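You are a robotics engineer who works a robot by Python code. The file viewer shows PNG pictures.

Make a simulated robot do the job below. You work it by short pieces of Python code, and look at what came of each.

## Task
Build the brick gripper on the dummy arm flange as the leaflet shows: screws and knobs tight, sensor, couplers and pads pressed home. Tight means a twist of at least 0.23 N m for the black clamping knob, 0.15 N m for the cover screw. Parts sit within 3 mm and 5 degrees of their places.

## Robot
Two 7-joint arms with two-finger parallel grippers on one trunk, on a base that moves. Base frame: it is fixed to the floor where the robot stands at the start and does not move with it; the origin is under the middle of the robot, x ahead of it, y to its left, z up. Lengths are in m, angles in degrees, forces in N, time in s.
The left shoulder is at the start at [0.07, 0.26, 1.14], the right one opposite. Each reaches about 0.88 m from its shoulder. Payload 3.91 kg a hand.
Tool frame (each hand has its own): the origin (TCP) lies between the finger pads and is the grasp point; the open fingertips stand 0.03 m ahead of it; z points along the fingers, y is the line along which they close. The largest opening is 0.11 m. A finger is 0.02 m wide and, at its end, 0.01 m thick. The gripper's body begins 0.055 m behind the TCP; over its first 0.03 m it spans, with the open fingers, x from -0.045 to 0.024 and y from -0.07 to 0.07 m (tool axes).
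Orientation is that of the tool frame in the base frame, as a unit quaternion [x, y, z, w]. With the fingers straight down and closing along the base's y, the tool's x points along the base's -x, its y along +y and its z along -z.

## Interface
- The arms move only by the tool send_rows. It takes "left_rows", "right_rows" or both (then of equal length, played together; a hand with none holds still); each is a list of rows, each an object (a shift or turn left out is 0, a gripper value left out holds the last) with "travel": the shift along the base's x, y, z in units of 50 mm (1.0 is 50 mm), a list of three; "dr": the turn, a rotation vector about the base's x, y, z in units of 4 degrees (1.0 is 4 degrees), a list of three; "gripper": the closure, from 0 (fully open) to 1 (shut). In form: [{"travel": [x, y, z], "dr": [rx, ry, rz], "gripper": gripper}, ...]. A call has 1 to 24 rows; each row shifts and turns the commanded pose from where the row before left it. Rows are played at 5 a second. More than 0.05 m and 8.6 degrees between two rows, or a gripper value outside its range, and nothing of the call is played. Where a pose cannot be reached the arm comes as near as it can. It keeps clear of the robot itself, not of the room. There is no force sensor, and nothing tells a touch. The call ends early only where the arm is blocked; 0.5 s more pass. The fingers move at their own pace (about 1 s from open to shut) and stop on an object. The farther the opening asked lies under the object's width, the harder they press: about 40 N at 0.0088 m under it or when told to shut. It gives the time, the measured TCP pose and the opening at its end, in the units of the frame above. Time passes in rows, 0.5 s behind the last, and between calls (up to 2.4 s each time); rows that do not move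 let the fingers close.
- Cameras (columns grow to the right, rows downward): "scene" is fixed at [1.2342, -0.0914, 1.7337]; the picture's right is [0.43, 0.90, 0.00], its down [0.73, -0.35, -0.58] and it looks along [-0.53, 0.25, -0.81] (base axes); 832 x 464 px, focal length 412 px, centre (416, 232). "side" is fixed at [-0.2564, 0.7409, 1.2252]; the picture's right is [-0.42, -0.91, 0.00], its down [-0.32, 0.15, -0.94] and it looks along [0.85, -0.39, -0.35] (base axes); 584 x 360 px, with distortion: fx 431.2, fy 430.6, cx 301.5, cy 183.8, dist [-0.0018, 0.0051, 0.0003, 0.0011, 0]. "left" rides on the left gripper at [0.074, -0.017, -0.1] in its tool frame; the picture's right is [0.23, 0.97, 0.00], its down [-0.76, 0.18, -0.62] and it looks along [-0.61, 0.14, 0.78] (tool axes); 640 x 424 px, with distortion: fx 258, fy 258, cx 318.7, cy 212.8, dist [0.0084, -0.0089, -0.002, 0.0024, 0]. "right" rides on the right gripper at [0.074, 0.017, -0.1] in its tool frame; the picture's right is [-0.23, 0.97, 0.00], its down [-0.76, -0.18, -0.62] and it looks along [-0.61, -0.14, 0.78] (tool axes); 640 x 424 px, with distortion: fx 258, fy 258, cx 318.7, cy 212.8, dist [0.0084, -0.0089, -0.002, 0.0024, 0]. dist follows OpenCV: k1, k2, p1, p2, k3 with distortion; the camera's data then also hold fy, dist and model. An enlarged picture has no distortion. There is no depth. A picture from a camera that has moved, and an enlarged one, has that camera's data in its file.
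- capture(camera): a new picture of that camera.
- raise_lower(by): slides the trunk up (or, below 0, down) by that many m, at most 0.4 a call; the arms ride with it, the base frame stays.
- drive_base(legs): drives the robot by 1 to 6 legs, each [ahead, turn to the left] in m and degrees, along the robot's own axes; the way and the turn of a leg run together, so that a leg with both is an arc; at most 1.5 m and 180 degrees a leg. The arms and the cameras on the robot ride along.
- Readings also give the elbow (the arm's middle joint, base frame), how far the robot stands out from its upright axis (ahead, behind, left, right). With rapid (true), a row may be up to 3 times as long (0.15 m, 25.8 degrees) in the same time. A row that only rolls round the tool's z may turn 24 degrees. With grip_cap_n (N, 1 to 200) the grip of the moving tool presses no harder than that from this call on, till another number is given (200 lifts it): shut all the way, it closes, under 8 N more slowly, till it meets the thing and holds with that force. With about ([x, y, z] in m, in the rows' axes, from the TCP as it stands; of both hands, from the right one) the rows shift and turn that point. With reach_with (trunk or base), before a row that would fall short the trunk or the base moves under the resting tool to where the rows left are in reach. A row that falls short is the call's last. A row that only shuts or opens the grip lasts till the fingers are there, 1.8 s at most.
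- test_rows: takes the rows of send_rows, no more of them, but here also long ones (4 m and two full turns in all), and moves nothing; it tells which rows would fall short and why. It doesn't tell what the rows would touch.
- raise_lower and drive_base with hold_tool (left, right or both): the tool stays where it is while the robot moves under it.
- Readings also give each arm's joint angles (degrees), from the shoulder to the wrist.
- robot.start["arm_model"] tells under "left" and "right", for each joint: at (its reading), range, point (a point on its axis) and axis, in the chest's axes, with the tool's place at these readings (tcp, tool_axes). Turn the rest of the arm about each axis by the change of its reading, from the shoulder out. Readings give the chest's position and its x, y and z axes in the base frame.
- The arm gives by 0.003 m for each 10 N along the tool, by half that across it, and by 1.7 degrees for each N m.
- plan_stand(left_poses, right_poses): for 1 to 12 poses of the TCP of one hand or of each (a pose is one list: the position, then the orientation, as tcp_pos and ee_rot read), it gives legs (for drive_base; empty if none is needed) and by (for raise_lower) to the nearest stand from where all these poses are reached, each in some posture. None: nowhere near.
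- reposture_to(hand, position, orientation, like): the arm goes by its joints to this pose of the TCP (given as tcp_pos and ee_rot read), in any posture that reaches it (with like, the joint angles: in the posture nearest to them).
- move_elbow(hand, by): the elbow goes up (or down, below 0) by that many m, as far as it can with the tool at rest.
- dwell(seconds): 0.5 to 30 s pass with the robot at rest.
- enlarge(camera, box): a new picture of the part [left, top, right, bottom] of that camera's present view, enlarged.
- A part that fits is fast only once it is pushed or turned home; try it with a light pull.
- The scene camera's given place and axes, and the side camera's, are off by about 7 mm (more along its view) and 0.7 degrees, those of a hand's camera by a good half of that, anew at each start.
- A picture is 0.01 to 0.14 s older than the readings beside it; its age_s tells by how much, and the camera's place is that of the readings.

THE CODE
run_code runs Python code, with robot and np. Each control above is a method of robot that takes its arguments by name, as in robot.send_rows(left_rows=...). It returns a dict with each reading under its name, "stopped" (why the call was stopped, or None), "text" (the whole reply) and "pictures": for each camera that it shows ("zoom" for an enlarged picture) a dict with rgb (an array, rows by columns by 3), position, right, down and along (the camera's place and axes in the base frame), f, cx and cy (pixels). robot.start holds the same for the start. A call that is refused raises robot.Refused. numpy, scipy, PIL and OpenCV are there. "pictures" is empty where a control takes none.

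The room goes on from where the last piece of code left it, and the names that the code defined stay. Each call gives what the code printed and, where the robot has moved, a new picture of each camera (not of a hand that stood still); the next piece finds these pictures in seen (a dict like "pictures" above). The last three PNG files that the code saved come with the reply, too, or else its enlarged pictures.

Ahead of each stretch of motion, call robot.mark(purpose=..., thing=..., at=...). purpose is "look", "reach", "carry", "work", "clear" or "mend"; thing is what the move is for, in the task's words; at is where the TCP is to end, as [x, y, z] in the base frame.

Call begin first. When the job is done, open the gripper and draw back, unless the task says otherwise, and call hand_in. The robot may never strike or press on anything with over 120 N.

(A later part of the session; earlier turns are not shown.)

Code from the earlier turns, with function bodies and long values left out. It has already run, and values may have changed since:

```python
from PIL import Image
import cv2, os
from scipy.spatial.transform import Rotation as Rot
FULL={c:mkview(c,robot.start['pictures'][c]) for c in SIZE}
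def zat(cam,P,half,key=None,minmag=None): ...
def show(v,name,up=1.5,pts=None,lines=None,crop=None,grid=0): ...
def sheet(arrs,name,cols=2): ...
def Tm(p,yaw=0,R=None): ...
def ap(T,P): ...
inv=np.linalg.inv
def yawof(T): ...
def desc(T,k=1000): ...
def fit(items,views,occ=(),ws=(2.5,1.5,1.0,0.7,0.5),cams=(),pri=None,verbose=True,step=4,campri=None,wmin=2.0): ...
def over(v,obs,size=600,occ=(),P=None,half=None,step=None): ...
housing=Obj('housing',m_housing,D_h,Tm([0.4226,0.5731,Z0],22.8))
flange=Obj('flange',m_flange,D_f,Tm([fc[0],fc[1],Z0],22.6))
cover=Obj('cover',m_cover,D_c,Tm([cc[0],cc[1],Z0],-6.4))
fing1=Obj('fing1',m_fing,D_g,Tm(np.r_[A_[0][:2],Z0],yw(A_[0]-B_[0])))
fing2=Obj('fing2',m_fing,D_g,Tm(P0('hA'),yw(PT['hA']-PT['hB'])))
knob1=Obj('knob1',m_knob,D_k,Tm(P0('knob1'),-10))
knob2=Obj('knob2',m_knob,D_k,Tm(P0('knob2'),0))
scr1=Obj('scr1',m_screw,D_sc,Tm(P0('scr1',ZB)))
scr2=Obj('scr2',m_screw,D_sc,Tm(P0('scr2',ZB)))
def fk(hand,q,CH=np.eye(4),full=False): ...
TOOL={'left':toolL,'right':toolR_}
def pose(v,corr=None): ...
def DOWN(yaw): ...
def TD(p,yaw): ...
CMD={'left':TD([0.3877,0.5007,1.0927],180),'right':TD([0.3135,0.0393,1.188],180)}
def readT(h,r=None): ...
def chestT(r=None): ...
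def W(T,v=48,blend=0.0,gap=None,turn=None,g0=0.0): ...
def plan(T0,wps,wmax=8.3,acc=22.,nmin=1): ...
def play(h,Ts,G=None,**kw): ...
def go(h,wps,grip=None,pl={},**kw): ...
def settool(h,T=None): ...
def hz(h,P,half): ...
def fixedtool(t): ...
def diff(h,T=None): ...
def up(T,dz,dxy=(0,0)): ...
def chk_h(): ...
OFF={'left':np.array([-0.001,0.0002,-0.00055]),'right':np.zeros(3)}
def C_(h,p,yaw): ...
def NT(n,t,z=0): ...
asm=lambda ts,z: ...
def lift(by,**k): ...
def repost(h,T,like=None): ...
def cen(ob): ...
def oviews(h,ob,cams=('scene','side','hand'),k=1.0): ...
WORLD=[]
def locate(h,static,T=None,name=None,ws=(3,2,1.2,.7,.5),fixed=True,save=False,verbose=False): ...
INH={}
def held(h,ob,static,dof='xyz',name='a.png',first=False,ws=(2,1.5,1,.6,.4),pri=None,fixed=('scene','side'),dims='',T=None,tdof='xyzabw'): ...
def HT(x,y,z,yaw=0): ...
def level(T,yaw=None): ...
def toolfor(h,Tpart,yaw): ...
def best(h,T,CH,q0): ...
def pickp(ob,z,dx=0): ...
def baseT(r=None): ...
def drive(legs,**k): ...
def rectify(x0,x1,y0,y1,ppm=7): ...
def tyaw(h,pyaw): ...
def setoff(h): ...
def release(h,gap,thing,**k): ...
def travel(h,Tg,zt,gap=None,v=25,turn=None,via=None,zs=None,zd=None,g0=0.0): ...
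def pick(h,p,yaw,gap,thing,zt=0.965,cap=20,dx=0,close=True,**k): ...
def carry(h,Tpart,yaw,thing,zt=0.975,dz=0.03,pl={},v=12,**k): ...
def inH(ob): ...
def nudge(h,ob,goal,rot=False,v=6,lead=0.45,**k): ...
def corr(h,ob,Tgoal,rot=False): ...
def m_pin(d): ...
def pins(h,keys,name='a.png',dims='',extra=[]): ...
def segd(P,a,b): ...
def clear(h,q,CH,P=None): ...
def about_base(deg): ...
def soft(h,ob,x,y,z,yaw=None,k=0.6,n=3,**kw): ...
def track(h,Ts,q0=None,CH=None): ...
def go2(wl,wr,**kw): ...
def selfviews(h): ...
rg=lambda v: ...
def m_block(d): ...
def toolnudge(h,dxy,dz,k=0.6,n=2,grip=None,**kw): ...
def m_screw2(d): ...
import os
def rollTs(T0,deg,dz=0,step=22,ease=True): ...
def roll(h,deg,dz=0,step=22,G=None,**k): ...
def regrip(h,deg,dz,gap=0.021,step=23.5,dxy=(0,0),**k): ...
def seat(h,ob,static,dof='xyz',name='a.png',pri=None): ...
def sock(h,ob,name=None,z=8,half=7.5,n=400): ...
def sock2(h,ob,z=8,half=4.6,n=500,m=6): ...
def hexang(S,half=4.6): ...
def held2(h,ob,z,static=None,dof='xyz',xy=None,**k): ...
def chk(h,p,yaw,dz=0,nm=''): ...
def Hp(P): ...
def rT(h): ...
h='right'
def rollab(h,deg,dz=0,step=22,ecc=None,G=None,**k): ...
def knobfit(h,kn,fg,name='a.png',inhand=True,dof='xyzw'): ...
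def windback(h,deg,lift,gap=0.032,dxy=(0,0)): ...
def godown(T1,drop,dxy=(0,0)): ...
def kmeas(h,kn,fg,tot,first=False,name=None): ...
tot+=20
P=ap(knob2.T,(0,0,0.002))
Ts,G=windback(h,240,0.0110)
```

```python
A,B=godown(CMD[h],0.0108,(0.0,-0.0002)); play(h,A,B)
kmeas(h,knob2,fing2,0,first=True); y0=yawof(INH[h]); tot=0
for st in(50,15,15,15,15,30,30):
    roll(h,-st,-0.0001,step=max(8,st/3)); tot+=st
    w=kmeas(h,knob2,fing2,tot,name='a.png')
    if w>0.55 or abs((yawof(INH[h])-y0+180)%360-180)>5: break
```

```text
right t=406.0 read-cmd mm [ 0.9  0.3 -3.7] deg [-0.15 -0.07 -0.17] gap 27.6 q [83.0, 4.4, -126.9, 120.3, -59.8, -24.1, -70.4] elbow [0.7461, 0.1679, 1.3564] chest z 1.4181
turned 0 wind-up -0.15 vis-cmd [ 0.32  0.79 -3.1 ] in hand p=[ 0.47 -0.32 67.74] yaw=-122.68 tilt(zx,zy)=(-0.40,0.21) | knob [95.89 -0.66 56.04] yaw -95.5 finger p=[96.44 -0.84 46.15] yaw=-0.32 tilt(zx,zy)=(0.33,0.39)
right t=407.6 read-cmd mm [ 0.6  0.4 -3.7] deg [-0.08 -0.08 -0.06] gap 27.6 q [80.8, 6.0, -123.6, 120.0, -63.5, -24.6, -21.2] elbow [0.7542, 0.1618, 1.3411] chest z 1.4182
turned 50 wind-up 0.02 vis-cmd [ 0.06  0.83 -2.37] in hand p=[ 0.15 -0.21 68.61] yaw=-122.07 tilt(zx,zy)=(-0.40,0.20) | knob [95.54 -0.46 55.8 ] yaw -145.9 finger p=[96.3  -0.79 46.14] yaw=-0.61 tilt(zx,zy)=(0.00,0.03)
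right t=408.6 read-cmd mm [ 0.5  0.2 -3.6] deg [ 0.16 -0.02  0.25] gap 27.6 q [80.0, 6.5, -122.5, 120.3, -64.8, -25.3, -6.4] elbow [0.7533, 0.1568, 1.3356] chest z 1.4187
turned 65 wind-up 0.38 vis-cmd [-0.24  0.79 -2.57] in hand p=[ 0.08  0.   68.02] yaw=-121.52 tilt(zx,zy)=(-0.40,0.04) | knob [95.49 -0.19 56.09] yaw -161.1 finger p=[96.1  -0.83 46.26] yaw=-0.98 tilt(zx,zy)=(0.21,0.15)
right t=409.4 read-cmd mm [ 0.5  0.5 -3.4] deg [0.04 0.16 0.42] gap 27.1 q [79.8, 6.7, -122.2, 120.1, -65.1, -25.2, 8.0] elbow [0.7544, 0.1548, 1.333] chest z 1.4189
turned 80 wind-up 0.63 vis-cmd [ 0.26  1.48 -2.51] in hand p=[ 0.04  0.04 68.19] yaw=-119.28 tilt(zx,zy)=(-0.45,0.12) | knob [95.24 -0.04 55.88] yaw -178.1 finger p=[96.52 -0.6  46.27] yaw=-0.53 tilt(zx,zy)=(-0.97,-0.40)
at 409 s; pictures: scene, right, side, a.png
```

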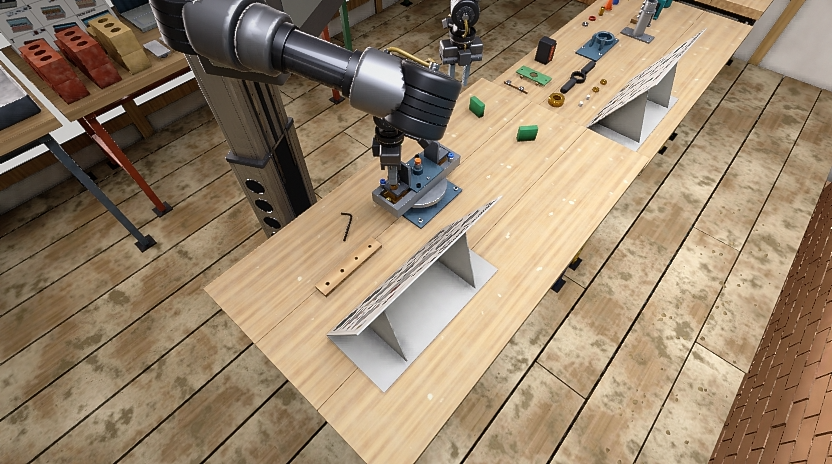

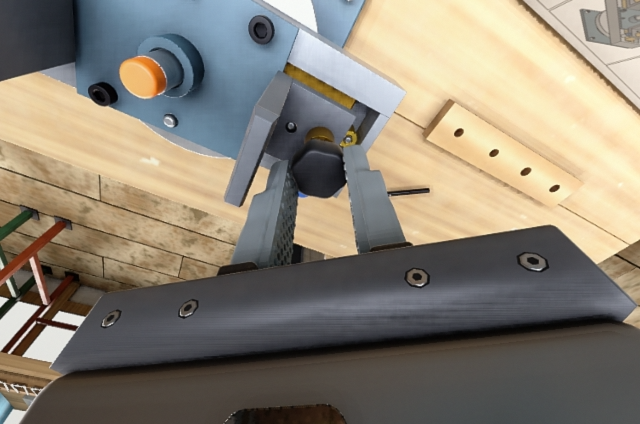

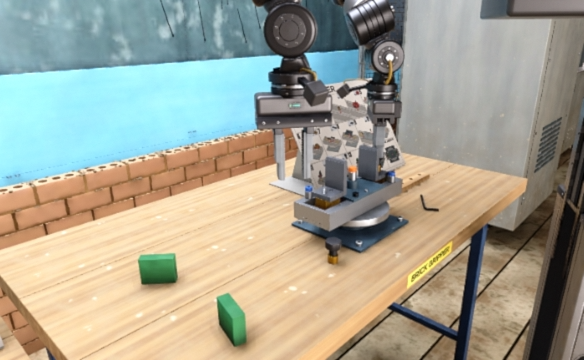

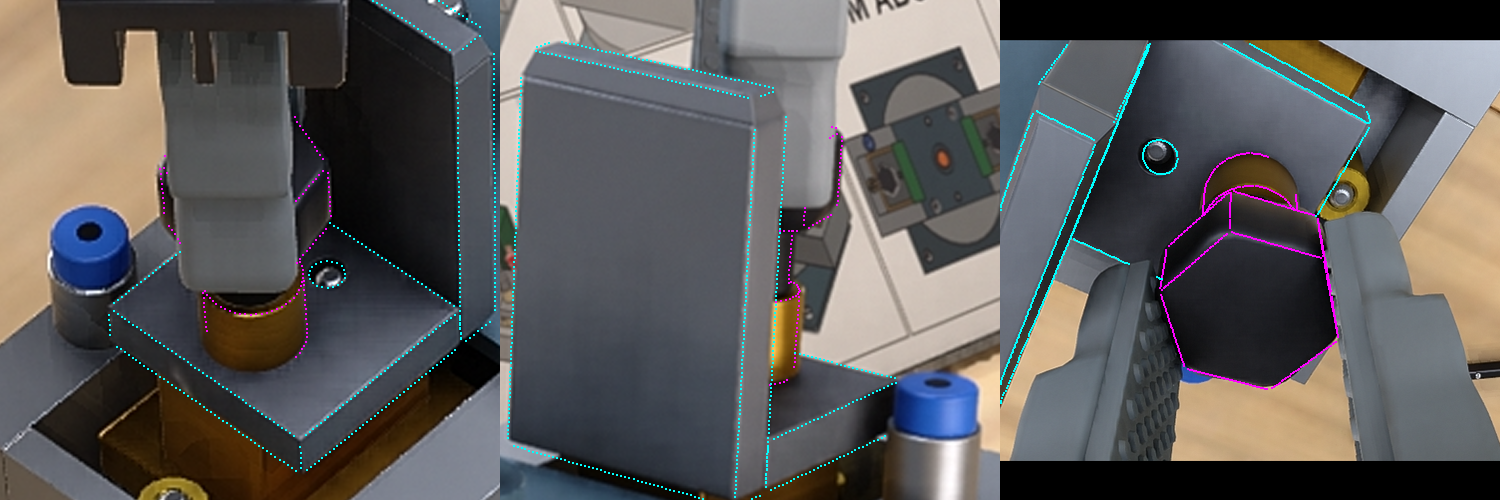

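```python
roll(h,-8,0,step=5); tot+=8
r1=np.degrees(Rot.from_matrix(readT(h)[:3,:3]@CMD[h][:3,:3].T).as_rotvec())[2]
def refit_housing(h,name=None):
    T0=housing.T.copy(); t=settool(h,rT(h)); V={t.name:fixedtool(t)}; housing.pri=[1,1,.3,.2,.2,.6]; V[housing.name]=oviews(h,housing,('scene','side','hand')); V[flange.name]=oviews(h,flange,('hand',))
    fit([(t,'xyzabw',''),(housing,'xyw',''),(flange,'','')],V,WORLD+[knob2],ws=(2,1.2,.7,.4)); D=housing.T@inv(T0); print('housing moved',desc(inv(T0)@housing.T),'vis-cmd',*diff(h))
    for o in WORLD+[k for k in(knob1,knob2) if np.linalg.norm(inH(k)[:2])<130]:
        if o is not housing and o is not flange: o.T=D@o.T
refit_housing(h); kmeas(h,knob2,fing2,tot,name='a.png')
release(h,0.032,'clamping knob')
refit_housing(h); V=knobfit(h,knob2,fing2,inhand=False,name='b.png')
```

```text
right t=410.5 read-cmd mm [ 1.4 -0.2 -2.4] deg [0.26 0.   0.51] gap 27.1 q [79.5, 6.9, -121.5, 120.2, -65.9, -25.4, 16.1] elbow [0.7556, 0.1554, 1.333] chest z 1.4188
gr p=[539.76 185.43 974.28] yaw=54.47 tilt(zx,zy)=(0.00,0.30) sd xyzabw [0.11 0.12 0.15 0.05 0.06 0.04] | scene:41/41 0.19mm side:24/32 0.31mm
housing p=[502.84 273.5  849.75] yaw=-67.25 tilt(zx,zy)=(0.07,0.05) sd xyw [0.05 0.06 0.03] | scene:519/523 0.13mm side:387/389 0.21mm right:156/156 0.04mm right:216/216 0.05mm right:354/359 0.08mm
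flange p=[503.18 273.84 799.5 ] yaw=22.71 tilt(zx,zy)=(0.00,0.00) sd  [] | right:54/54 0.57mm
housing moved p=[0.18 0.07 0.  ] yaw=-0.05 tilt(zx,zy)=(0.00,0.00) vis-cmd [ 0.36  1.2  -2.07] [ 0.3  -0.    0.47]
turned 88 wind-up 0.46 vis-cmd [ 0.52  1.06 -2.14] in hand p=[-0.14 -0.18 68.63] yaw=-121.89 tilt(zx,zy)=(-0.42,0.13) | knob [95.2  -0.12 55.81] yaw 176.4 finger p=[96.   -0.64 46.28] yaw=-0.77 tilt(zx,zy)=(-0.10,-0.34)
right t=411.8 read-cmd mm [ 1.1 -0.7 -2.8] deg [ 0.26  0.   -0.15] gap 32.4 q [79.4, 6.9, -121.5, 120.1, -65.9, -25.4, 16.6] elbow [0.7548, 0.1554, 1.3329] chest z 1.4188
gr p=[539.49 184.89 973.95] yaw=53.92 tilt(zx,zy)=(0.02,0.26) sd xyzabw [0.11 0.11 0.15 0.05 0.05 0.04] | scene:42/42 0.19mm side:30/41 0.22mm
housing p=[502.81 273.5  849.75] yaw=-67.23 tilt(zx,zy)=(0.07,0.05) sd xyw [0.05 0.06 0.03] | scene:515/521 0.12mm side:388/389 0.20mm right:161/162 0.05mm right:217/217 0.04mm right:365/369 0.08mm
flange p=[503.18 273.84 799.5 ] yaw=22.71 tilt(zx,zy)=(0.00,0.00) sd  [] | right:53/53 0.57mm
housing moved p=[-0.01 -0.02 -0.  ] yaw=0.01 tilt(zx,zy)=(-0.00,-0.00) vis-cmd [ 0.09  0.65 -2.4 ] [ 0.26 -0.02 -0.07]
gr p=[539.62 184.72 973.81] yaw=53.91 tilt(zx,zy)=(-0.05,0.33) sd xyzabw [0.07 0.07 0.09 0.04 0.04 0.03] | scene:42/42 0.21mm side:25/42 0.14mm
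housing p=[502.81 273.5  849.75] yaw=-67.23 tilt(zx,zy)=(0.07,0.05) sd  [] | right:161/162 0.06mm right:217/217 0.06mm right:365/369 0.12mm
cover p=[502.85 273.88 885.96] yaw=-67.22 tilt(zx,zy)=(0.13,-0.09) sd  [] | right:315/315 0.20mm
fing2 p=[539.47 184.77 896.07] yaw=-68.01 tilt(zx,zy)=(-0.28,-0.05) sd xyzabw [0.07 0.07 0.08 0.08 0.11 0.1 ] | scene:206/206 0.16mm side:242/253 0.27mm right:293/304 0.11mm
knob2 p=[539.51 185.8  905.55] yaw=179.12 tilt(zx,zy)=(-0.03,-0.77) sd xyzw [0.09 0.09 0.17 0.62] | scene:43/44 0.24mm side:35/37 0.36mm right:178/237 0.14mm
 vis-cmd [ 0.22  0.49 -2.54] [ 0.33  0.05 -0.09]
 rel tool p=[ 0.52 -0.45 68.27] yaw=-125.22 tilt(zx,zy)=(-0.40,0.19)
 knob p=[95.08 -0.18 55.77] yaw=-113.64 tilt(zx,zy)=(0.71,-0.41)
 finger p=[96.01 -0.6  46.29] yaw=-0.77 tilt(zx,zy)=(-0.04,-0.37)
at 412 s; pictures: scene, right, side, a.png, b.png
```

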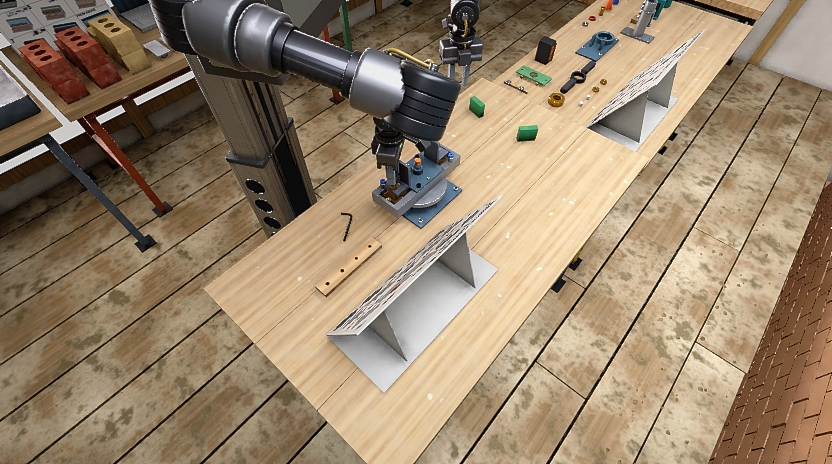

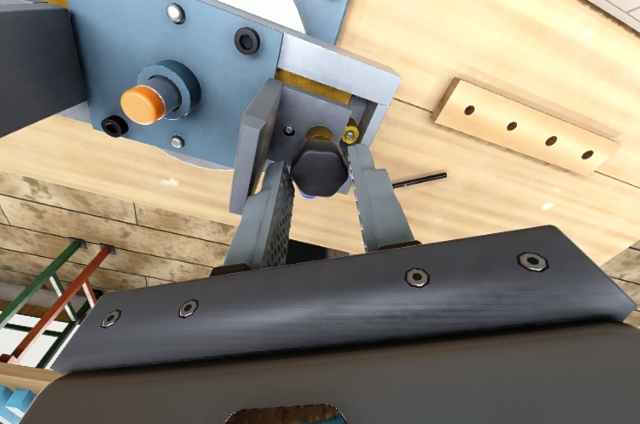

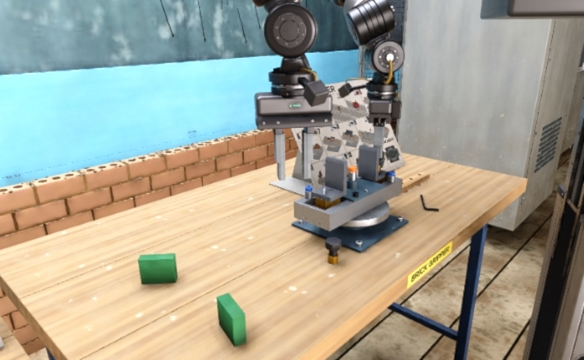

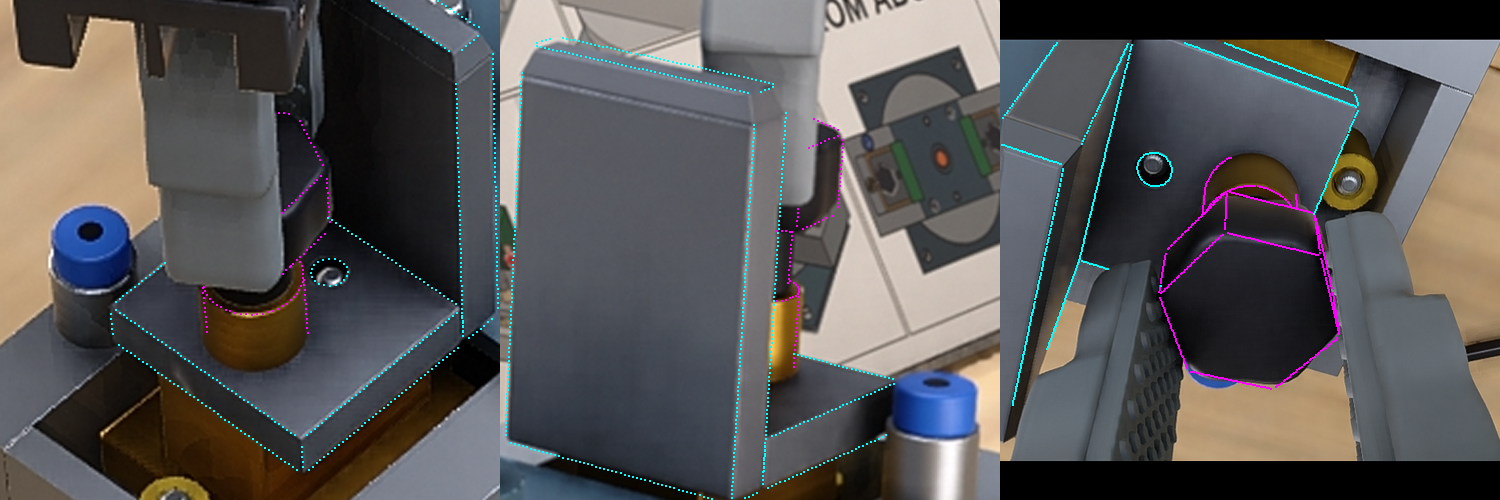

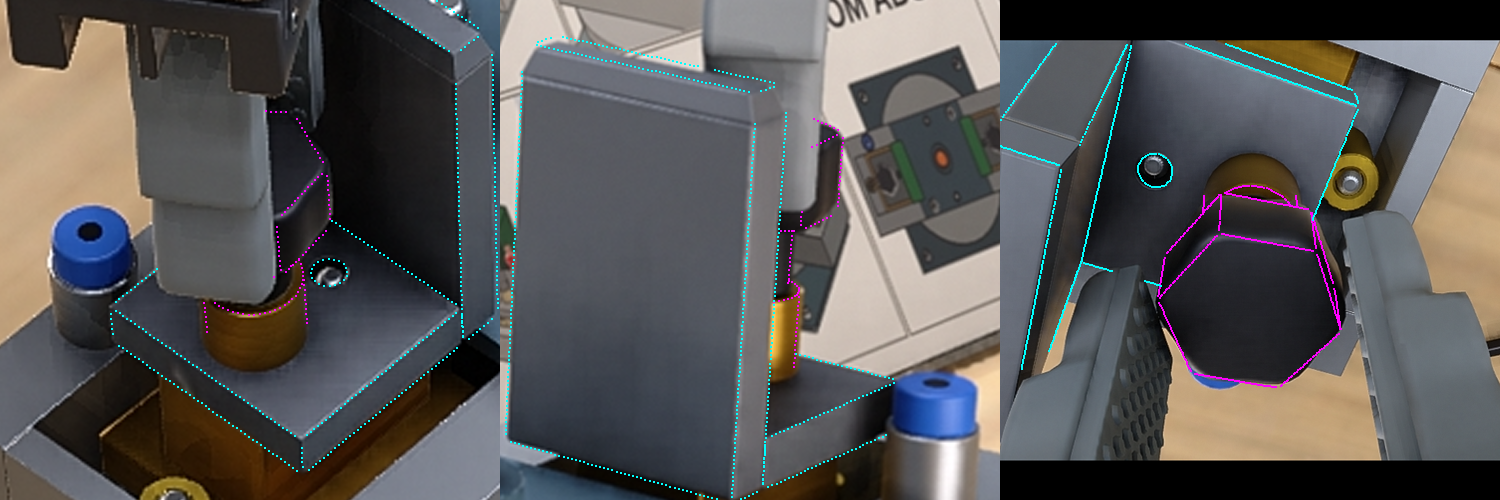

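```python
knob2.T=HT(95.5,-0.4,55.8,-113); WORLD.append(knob2)
def footprint_clear(c,yaw_tool,gap,fg):
    """least plan distance (mm) between the fingers' thick part and the L-finger"""
    R=DOWN(yaw_tool); P=[]
    for x in np.linspace(-10,10,21):
        for y in np.linspace(-gap/2-15.2,gap/2+15.2,41): P.append(c+R@np.array([x,y,0])/1000)
    Q=ap(inv(fg.T),np.array(P))*1000; dx=np.maximum(np.maximum(-41-Q[:,0],Q[:,0]-13),0); dy=np.maximum(abs(Q[:,1])-25,0); return np.hypot(dx,dy).min()
for s_,fg in((scr1,fing2),(scr2,fing1)):
    print(np.round(inH(s_),1),[(y,round(footprint_clear(s_.T[:3,3],y,6,fg),1)) for y in range(20,121,10)])
print(desc(inv(housing.T)@fing1.T))
```

```text
[40.1 38.6 41.8] [(20, np.float64(2.7)), (30, np.float64(5.4)), (40, np.float64(7.5)), (50, np.float64(9.1)), (60, np.float64(10.0)), (70, np.float64(10.4)), (80, np.float64(10.2)), (90, np.float64(9.3)), (100, np.float64(7.9)), (110, np.float64(5.9)), (120, np.float64(3.0))]
[-40.  -38.6  41.8] [(20, np.float64(1.9)), (30, np.float64(4.5)), (40, np.float64(6.5)), (50, np.float64(8.0)), (60, np.float64(8.9)), (70, np.float64(9.3)), (80, np.float64(9.0)), (90, np.float64(8.2)), (100, np.float64(6.8)), (110, np.float64(5.0)), (120, np.float64(2.2))]
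p=[-95.4   -0.86  46.28] yaw=-179.86 tilt(zx,zy)=(0.19,0.26)
at 412 s; pictures: none, as the robot has not moved
```

```python
h='right'; OFF[h]=np.array([-0.0002,0.0007,-0.0024])
Tg=C_(h,ap(scr1.T,(0,0,0.008))+[0,0,0.0295+0.005],92); c=CMD[h]
wp=[W(up(c,0.042),blend=0.008,v=30),W(up(Tg,c[2,3]+0.042-Tg[2,3]),blend=0.008,gap=0.006),W(Tg,v=22)]
Ts,G=plan(c,wp); print(np.round([Hp(T[:3,3]+OFF[h])-[0,0,29.5] for T in Ts]),G)
robot.mark(purpose='reach',thing='cover screw',at=[float(x) for x in up(Tg,-0.005)[:3,3]])
go(h,wp)
t,V=locate(h,[housing,cover,scr1]); r_=inv(t.T)@scr1.T@Tm([0,0,0.008],0); print(desc(r_))
P=ap(scr1.T,(0,0,0.008)); sheet([show(zat('scene',P,0.02),None,1),show(hz(h,P,0.02),None,1)],'a.png',2)
```

```text
[[ 96.  -1. 104.]
 [ 96.  -1. 130.]
 [ 88.   4. 137.]
 [ 77.  12. 137.]
 [ 65.  21. 137.]
 [ 54.  29. 137.]
 [ 44.  36. 136.]
 [ 40.  38. 126.]
 [ 40.  38. 106.]
 [ 40.  38.  85.]
 [ 40.  38.  64.]
 [ 40.  39.  55.]] [None, None, 0.006, None, None, None, None, None, None, None, None, None]
12 rows
right t=414.6 read-cmd mm [ 1.8 -0.5 -1.1] deg [-0.08 -0.08 -0.38] gap 6.6 q [79.0, 3.7, -122.9, 102.8, -59.2, -17.9, -34.4] elbow [0.7401, 0.169, 1.3195] chest z 1.4114
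tool p=[554.49 252.02 934.11] yaw=91.59 tilt(zx,zy)=(-0.10,0.15) vis-cmd [ 0.35  1.24 -2.28] [ 0.15  0.1  -0.41]
p=[-0.61 -0.5  34.62] yaw=158.82 tilt(zx,zy)=(0.20,-0.03)
at 415 s; pictures: scene, right, side, a.png
```

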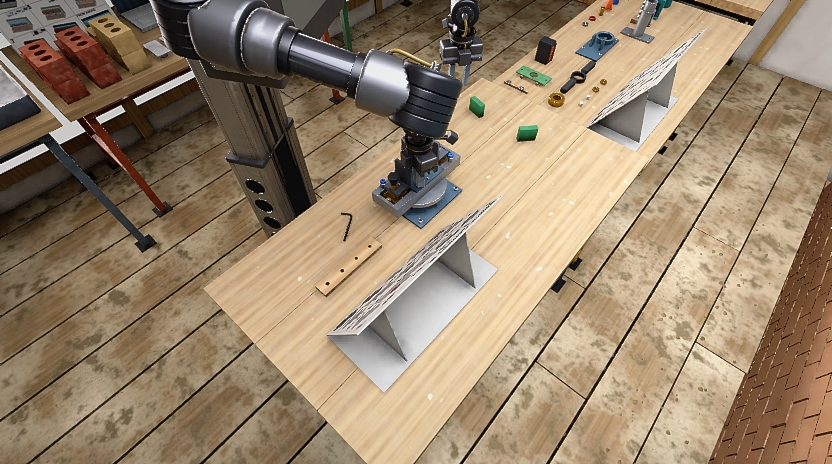

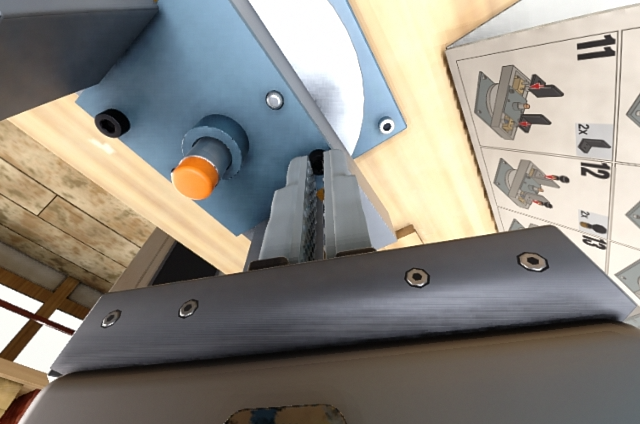

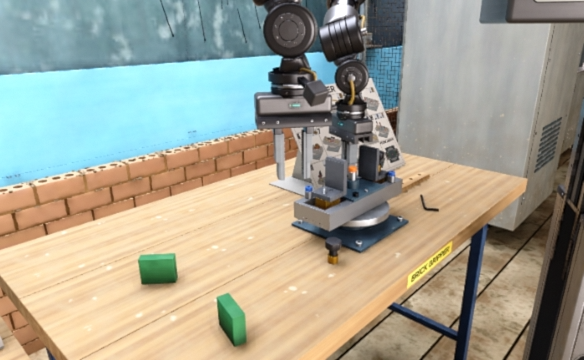

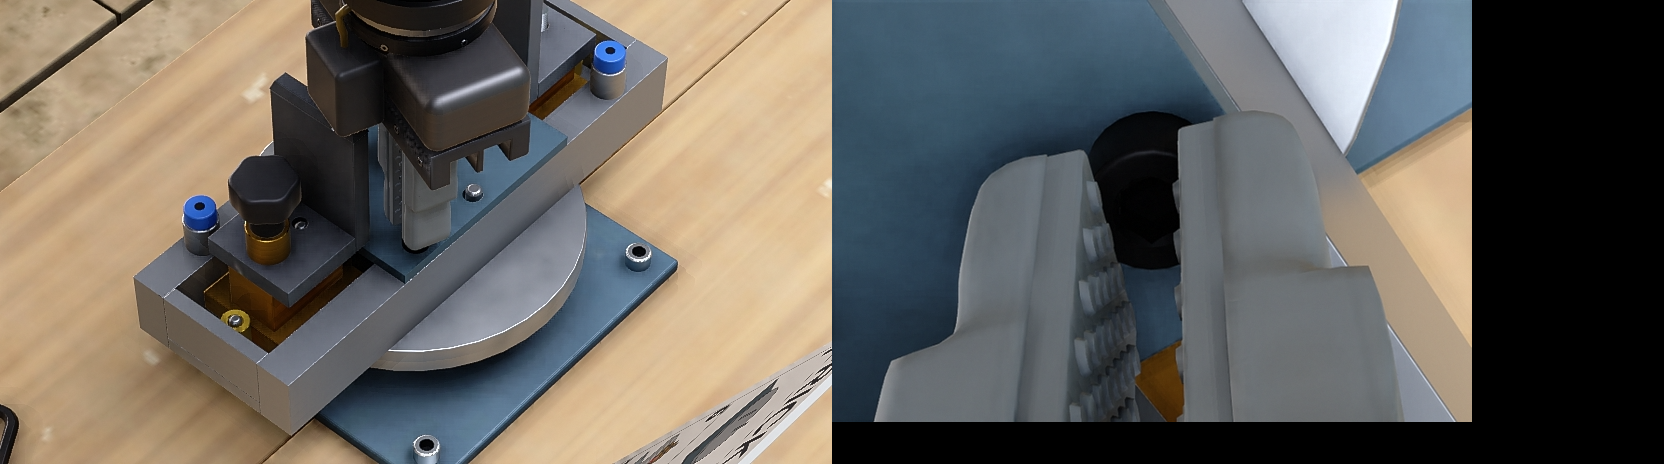

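```python
S_before=sock2(h,scr1,m=4)
robot.mark(purpose='work',thing='cover screw',at=[float(x) for x in up(CMD[h],-0.005)[:3,3]])
d=(TOOL[h].T[:3,:3]@np.array([-0.0006,-0.0005,0]))[:2]*0.7; c=CMD[h]
play(h,[up(c,-0.001,d),up(c,-0.003,d),up(c,-0.0055,d),up(c,-0.009,d),up(c,-0.0125,d),up(c,-0.0156,d)],[0.003]+[None]*5)
t,V=locate(h,[housing,cover],T=rT(h)); r_=inv(t.T)@scr1.T@Tm([0,0,0.008],0); print(desc(r_))
P=ap(scr1.T,(0,0,0.008)); sheet([show(zat('scene',P,0.02),None,1),show(hz(h,P,0.02),None,1),S_before],'a.png',3)
```

```text
right t=416.1 read-cmd mm [1.8 0.3 9.9] deg [ 0.16 -0.16 -0.38] gap 3.8 q [78.3, 3.7, -123.1, 101.8, -58.8, -18.3, -35.3] elbow [0.7375, 0.1684, 1.318] chest z 1.4101
tool p=[553.94 251.08 929.81] yaw=91.56 tilt(zx,zy)=(0.04,0.54) vis-cmd [0.13 0.73 9.02] [ 0.54 -0.04 -0.44]
p=[ 0.11 -0.01 30.32] yaw=158.80 tilt(zx,zy)=(0.58,0.13)
at 416 s; pictures: scene, right, side
```

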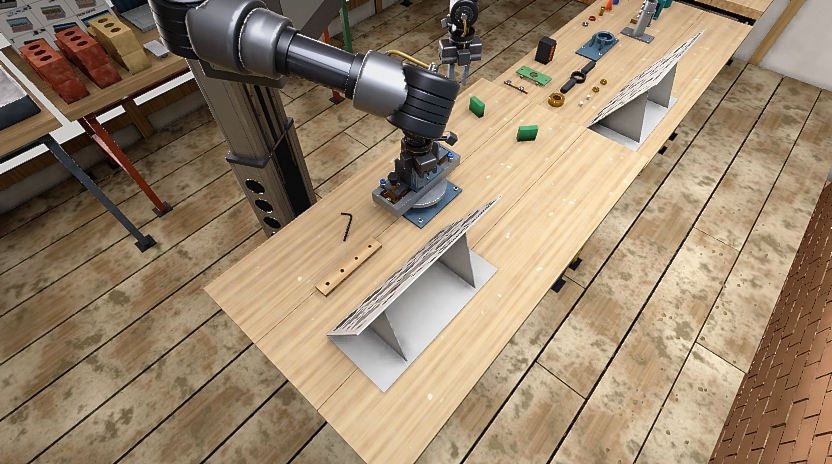

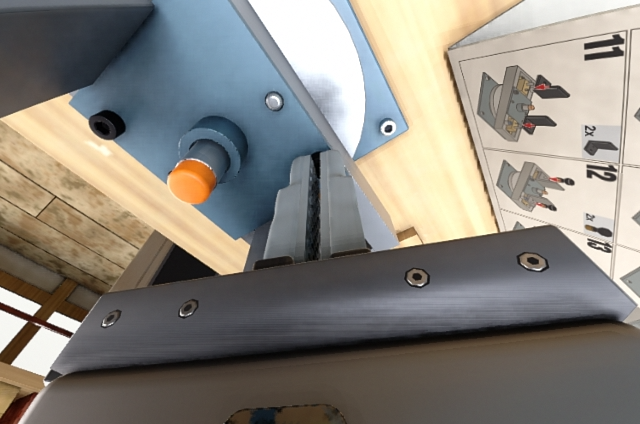

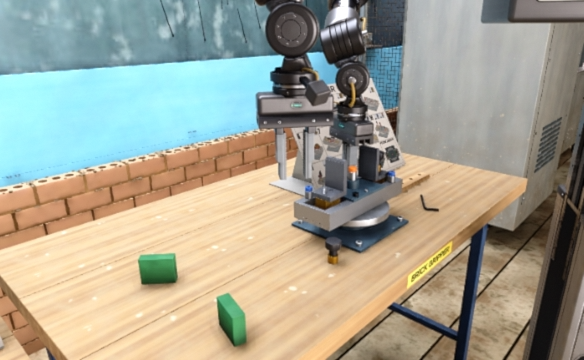

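```python
c=CMD[h]; T1=up(c,-0.0095); play(h,[up(c,-0.0035),up(c,-0.007),T1]+rollTs(T1,-36,0,9))
t,V=locate(h,[housing,cover],T=rT(h)); print(desc(inv(t.T)@scr1.T@Tm([0,0,0.008],0)))
c=CMD[h]; robot.mark(purpose='clear',thing='cover screw',at=[float(x) for x in up(c,0.034)[:3,3]])
play(h,[up(c,0.007),up(c,0.015),up(c,0.024),up(c,0.034)],[None,None,None,0.011])
t,V=locate(h,[housing,cover,scr1])
sheet([hexang(S_before),hexang(sock2(h,scr1,m=5))],'a.png',2)
```

```text
right t=418.1 read-cmd mm [ 0.3  0.4 18.5] deg [ 0.37 -0.45  0.21] gap 4.4 q [74.5, 5.8, -116.8, 100.7, -64.8, -20.6, -2.4] elbow [0.7467, 0.1541, 1.2941] chest z 1.4098
tool p=[553.72 252.13 929.56] yaw=56.27 tilt(zx,zy)=(0.58,0.25) vis-cmd [-0.08  1.78 18.27] [ 0.24 -0.59  0.27]
p=[-0.7   0.36 30.06] yaw=123.50 tilt(zx,zy)=(0.61,0.38)
right t=419.5 read-cmd mm [ 3.3  0.5 -1.7] deg [ 0.11 -0.2  -0.05] gap 10.9 q [76.4, 5.9, -116.7, 103.6, -65.6, -19.7, 0.5] elbow [0.7447, 0.1577, 1.3059] chest z 1.4095
tool p=[554.75 251.24 943.13] yaw=55.95 tilt(zx,zy)=(0.27,0.04) vis-cmd [ 0.94  0.89 -2.16] [ 0.04 -0.27 -0.05]
hex [72.76 24.    3.05 -0.1   0.1 ]
hex [124.87  25.     3.05  -0.2    0.1 ]
at 420 s; pictures: scene, right, side, a.png
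```

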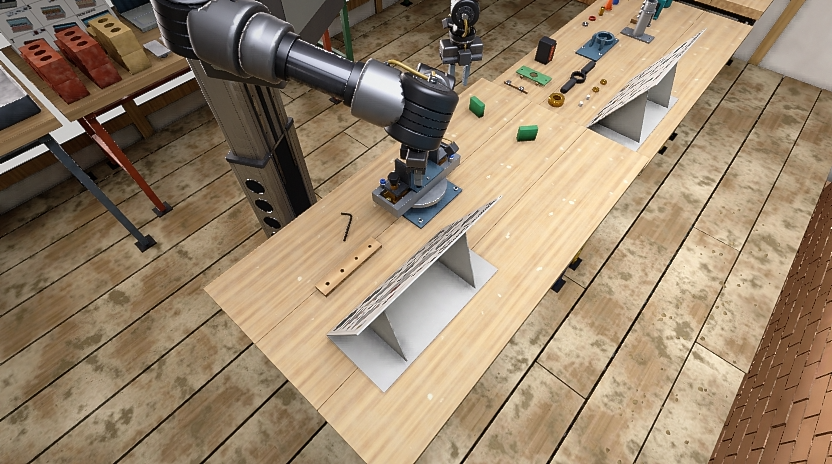

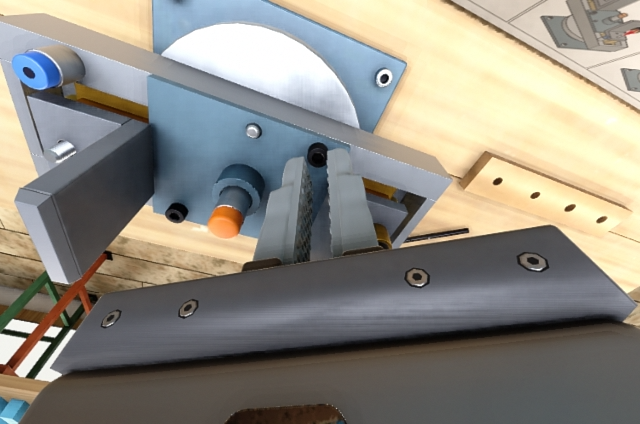

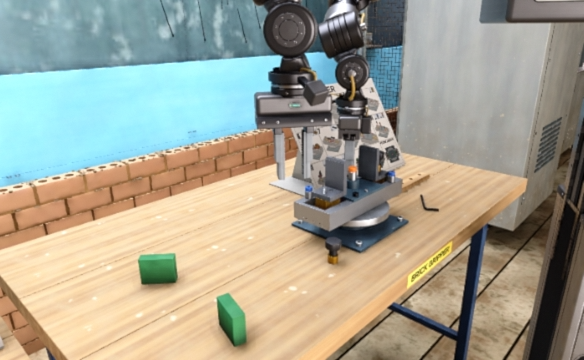

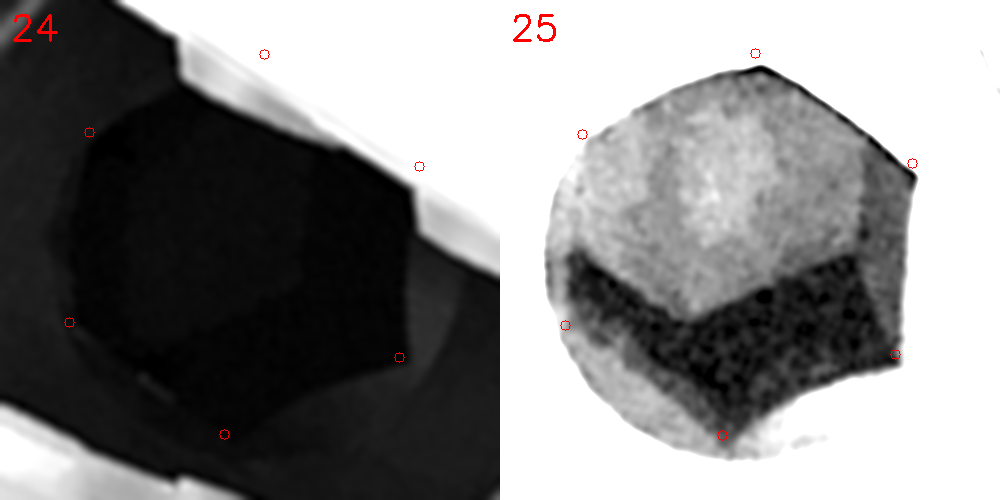

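```python
def los(h,q,P,cam='scene'):
    F,p,_=fk(h,q,chestT(),True); C=pose(FULL[cam])[0]; S=C+np.linspace(0,1,200)[:,None]*(np.array(P)-C)
    return min(segd(S,p[1],p[3])-0.075,segd(S,p[3],p[5])-0.06,segd(S,p[5],ap(F,(0,0,-0.06)))-0.07)
for Pk in(NT(0.62,-0.36,1.04),NT(0.66,-0.33,1.05),NT(0.64,-0.42,1.05)):
    wr=[W(up(CMD['right'],0.078),blend=0.012,v=35),W(TD(Pk,20))]
    Ts,G=plan(CMD['right'],wr); tr=track('right',Ts); print(np.round(Pk,3),len(Ts),np.round(tr[-1]),tr[:,3].max(),tr[:,-1].min(),'los',[round(los('right',tr[-1,:7],HT(x,0,60)[:3,3]),3) for x in(110,60,-100)])
OFF['left']=np.array([-0.002,-0.0022,-0.0006])
for yk in(143.75,203.75):
    Tg=C_('left',pickp(knob1,0.7995+0.067+0.008),yk); wl=[W(up(Tg,0.085),blend=0.04,gap=0.042),W(Tg,v=25)]
    Ts,G=plan(CMD['left'],wl); tr=track('left',Ts); print(yk,len(Ts),np.round(tr[-1]),tr[:,3].max())
    Ts2,G=plan(Tg,travel('left',TD(HT(-95.4,-0.6,74+67)[:3,3],yk),1.01)); tr2=track('left',Ts2,q0=tr[-1,:7]); print('   ',np.round(tr2[-1]),tr2[:,3].max(),tr2[:,6].max())
```

```text
[ 0.711 -0.093  1.04 ] 12 [ 104.   74. -147.  144.  -57.  -31.   -2.   10.  102.] 144.0 100.32350360587142 los [np.float64(0.116), np.float64(0.139), np.float64(0.206)]
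[ 0.736 -0.05   1.05 ] 12 [  90.   72. -120.  143.  -71.  -23.    7.    0.   75.] 143.68491228454167 74.72789894909857 los [np.float64(0.071), np.float64(0.093), np.float64(0.159)]
[ 0.753 -0.14   1.05 ] 14 [ 118.   96. -143.  141.  -75.  -22.  -16.    0.  110.] 144.0 91.51210203237564 los [np.float64(0.15), np.float64(0.172), np.float64(0.238)]
143.75 9 [  66.   19. -125.  114.  -58.  -37.   95.    0.  293.] 127.69313080767712
code21:35: RuntimeWarning: invalid value encountered in divide
  u=np.where(S[m]<=i+1,0.5-0.5*(i+1-S[m])/fa,0.5+0.5*(S[m]-i-1)/fb); u=((u-u[0])/(u[-1]-u[0]))[:,None]; P[m]=(1-u)**2*A+2*u*(1-u)*c+u*u*B
Traceback (most recent call last):
  File "code165", line 11, in <module>
    Ts2,G=plan(Tg,travel('left',TD(HT(-95.4,-0.6,74+67)[:3,3],yk),1.01)); tr2=track('left',Ts2,q0=tr[-1,:7]); print('   ',np.round(tr2[-1]),tr2[:,3].max(),tr2[:,6].max())
          ~~~~^^^^^^^^^^^^^^^^^^^^^^^^^^^^^^^^^^^^^^^^^^^^^^^^^^^^^^^^^^
  File "code21", line 42, in plan
    t=np.r_[0,np.cumsum(2*ds/np.maximum(v[1:]+v[:-1],1e-6))]; N=max(nmin,int(np.ceil(t[-1]-1e-6))); tt=np.arange(1,N+1)*t[-1]/N; tt[-1]=t[-1]
                                                                         ~~~^^^^^^^^^^^^^^^^^^^^^
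ValueError: cannot convert float NaN to integer
at 420 s; pictures: none, as the robot has not moved
```

```python
for Pk in(NT(0.63,-0.34,1.0),NT(0.645,-0.35,1.0)):
    wr=[W(up(CMD['right'],0.075),blend=0.012,v=35),W(TD(Pk,20))]
    Ts,G=plan(CMD['right'],wr); tr=track('right',Ts); print(np.round(Pk,3),len(Ts),np.round(tr[-1]),tr[:,3].max(),tr[:,-1].min(),'los',[round(los('right',tr[-1,:7],HT(x,0,60)[:3,3]),3) for x in(110,60,-100)])
print(np.round([Hp(T[:3,3]+OFF['right'])-[0,0,29.5] for T in Ts[:7]]))
for yk in(143.75,203.75):
    Tg=C_('left',pickp(knob1,0.7995+0.067+0.008),yk); wl=[W(up(Tg,0.085),blend=0.04,gap=0.042),W(Tg,v=25)]
    Ts,G=plan(CMD['left'],wl); tr=track('left',Ts); print(yk,len(Ts),np.round(tr[-1]),tr[:,3].max(),tr[:,6].max())
    Te=TD(HT(-95.4,-0.6,74+67)[:3,3],203.75)
    Ts2,G=plan(Tg,[W(up(Tg,0.135),blend=0.04),W(up(Te,0.02),blend=0.01),W(Te)]); tr2=track('left',Ts2,q0=tr[-1,:7]); print('   ',len(Ts2),np.round(tr2[-1]),tr2[:,3].max(),tr2[:,6].max())
```

```text
[ 0.712 -0.07   1.   ] 12 [  78.   71. -122.  140.  -62.  -35.    0.    0.   95.] 141.52915694606722 95.38396290964646 los [np.float64(0.099), np.float64(0.123), np.float64(0.196)]
[ 0.73  -0.074  1.   ] 12 [  79.   74. -122.  137.  -61.  -32.   -5.    0.   80.] 139.93066151700046 79.99992502319054 los [np.float64(0.096), np.float64(0.121), np.float64(0.195)]
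[[ 40.  38.  74.]
 [ 40.  38. 104.]
 [ 44.  38. 137.]
 [ 87.  43. 136.]
 [134.  47. 134.]
 [180.  52. 131.]
 [227.  57. 128.]]
143.75 9 [  66.   19. -125.  114.  -58.  -37.   95.    0.  293.] 127.69313080767712 110.26002172988355
    13 [  82.    9. -113.  106.  -69.  -14.  160.    0.  215.] 133.1310083252688 161.4537866591226
203.75 10 [  65.   20. -123.  113.  -60.  -38.  154.    0.  293.] 127.83861109902837 168.246274479624
    9 [  82.    9. -113.  106.  -69.  -14.  160.    0.  215.] 132.91537980987735 178.0331994104565
at 420 s; pictures: none, as the robot has not moved
```

```python
Tg=C_('left',pickp(knob1,0.7995+0.067+0.008),143.75); wl=[W(up(Tg,0.085),blend=0.04,gap=0.042),W(Tg,v=25)]
wr=[W(up(CMD['right'],0.078),blend=0.012,v=35),W(TD(NT(0.635,-0.345,1.0),20))]
robot.mark(purpose='reach',thing='clamping knob',at=[float(x) for x in up(Tg,-0.008)[:3,3]])
go2(wl,wr)
h='left'; t,V=locate(h,[housing,flange]); knob1.pri=[2,2,0.5,.2,.2,3]; V[knob1.name]=oviews(h,knob1,('scene','side','hand'),1.2)
fit([(t,'xyzabw',''),(housing,'',''),(flange,'',''),(knob1,'xyw','')],V,WORLD,ws=(2,1.2,.7,.5)); print(diff(h))
sheet([over(v,[knob1],450,occ=[t]+WORLD) for v in V[knob1.name]],'a.png',3)
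r_=inv(t.T)@knob1.T@Tm([0,0,0.04],0); print(desc(r_))
```

```text
12 rows
left t=422.4 read-cmd mm [-1.5 -2.  -0.2] deg [-0.07  0.14 -0.  ] gap 42.4 q [65.2, 18.8, -124.1, 113.5, -58.7, -37.7, 95.2] elbow [0.2385, 0.5346, 1.2388] chest z 1.4097
right t=422.4 read-cmd mm [ 1.3 -0.1 -2.8] deg [-0.02  0.11 -0.19] gap 10.9 q [78.8, 72.5, -123.3, 138.1, -59.6, -33.5, -2.8] elbow [0.8584, -0.2396, 1.363] chest z 1.4097
tool p=[322.64 330.21 875.04] yaw=143.96 tilt(zx,zy)=(0.22,0.13) vis-cmd [-3.1  -2.04 -0.06] [ 0.13 -0.22  0.21]
gl p=[322.49 330.26 875.21] yaw=143.95 tilt(zx,zy)=(0.25,0.14) sd xyzabw [0.17 0.13 0.17 0.13 0.09 0.08] | scene:76/76 0.23mm side:152/158 0.26mm
housing p=[502.81 273.5  849.75] yaw=-67.23 tilt(zx,zy)=(0.07,0.05) sd  [] | left:33/33 0.05mm
flange p=[503.18 273.84 799.5 ] yaw=22.71 tilt(zx,zy)=(0.00,0.00) sd  [] | left:55/55 0.53mm
knob1 p=[322.52 330.4  799.5 ] yaw=144.04 tilt(zx,zy)=(0.00,0.00) sd xyw [0.74 0.61 2.74] | scene:3/84 0.40mm side:14/163 0.46mm
(array([-3.25, -1.99,  0.11]), array([ 0.14, -0.25,  0.2 ]))
p=[ 0.13 -0.03 35.71] yaw=-0.09 tilt(zx,zy)=(-0.12,0.26)
at 422 s; pictures: scene, right, left, side, a.png
```

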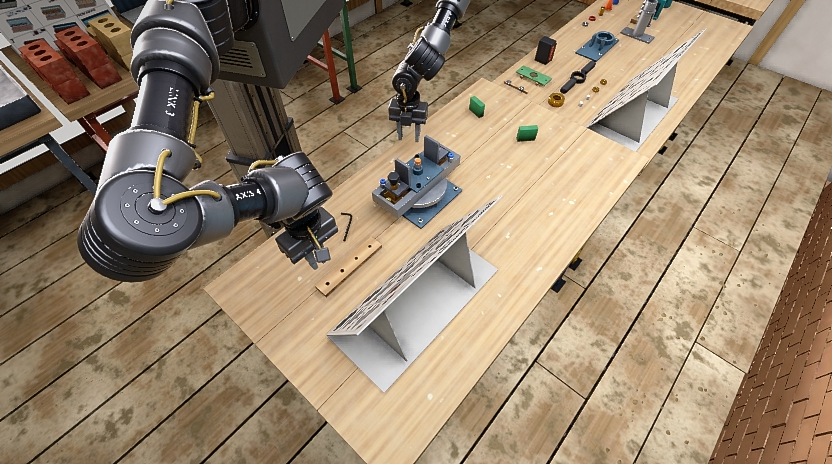

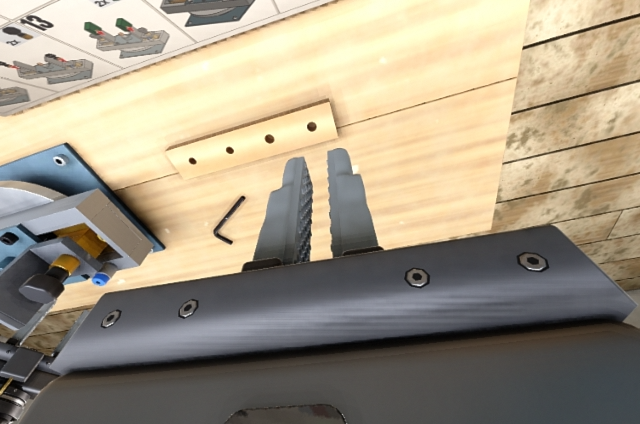

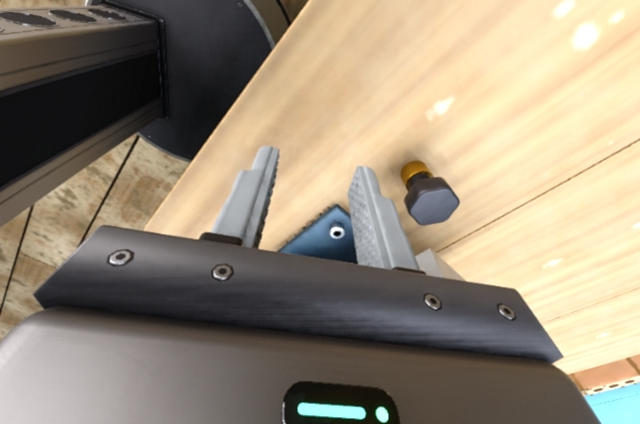

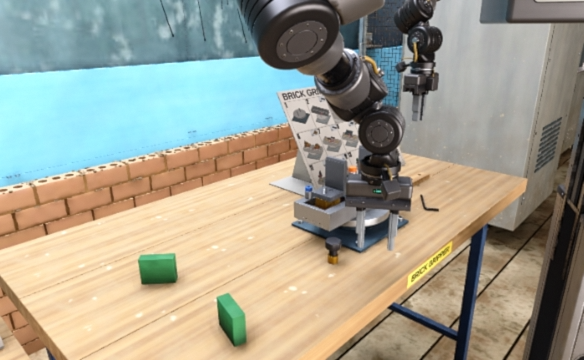

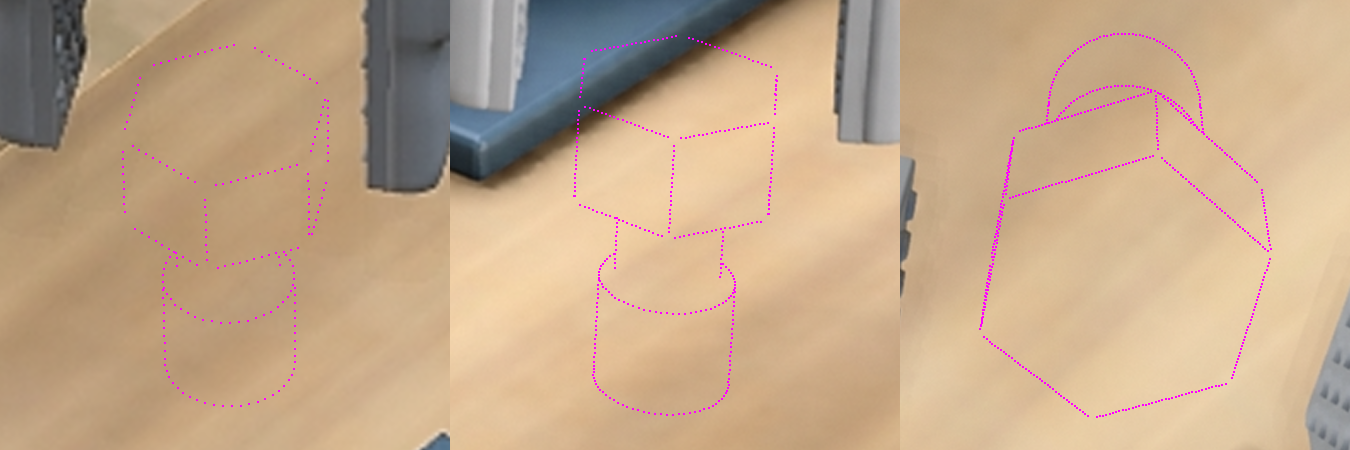

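```python
fs=sorted([f for f in os.listdir('pics') if f.endswith('_side.png')],key=lambda f:int(f.split('_')[0])); print(len(fs))
ims=[]
for f in fs[::max(1,len(fs)//47)]:
    im=Image.open('pics/'+f).convert('RGB').crop((295,205,415,285)).resize((240,160),Image.BICUBIC); a=np.array(im); cv2.putText(a,f.split('_')[0],(3,14),0,0.5,(255,0,0),1); ims.append(a)
sheet(ims,'a.png',8)
```

```text
125
at 422 s; pictures: a.png
```

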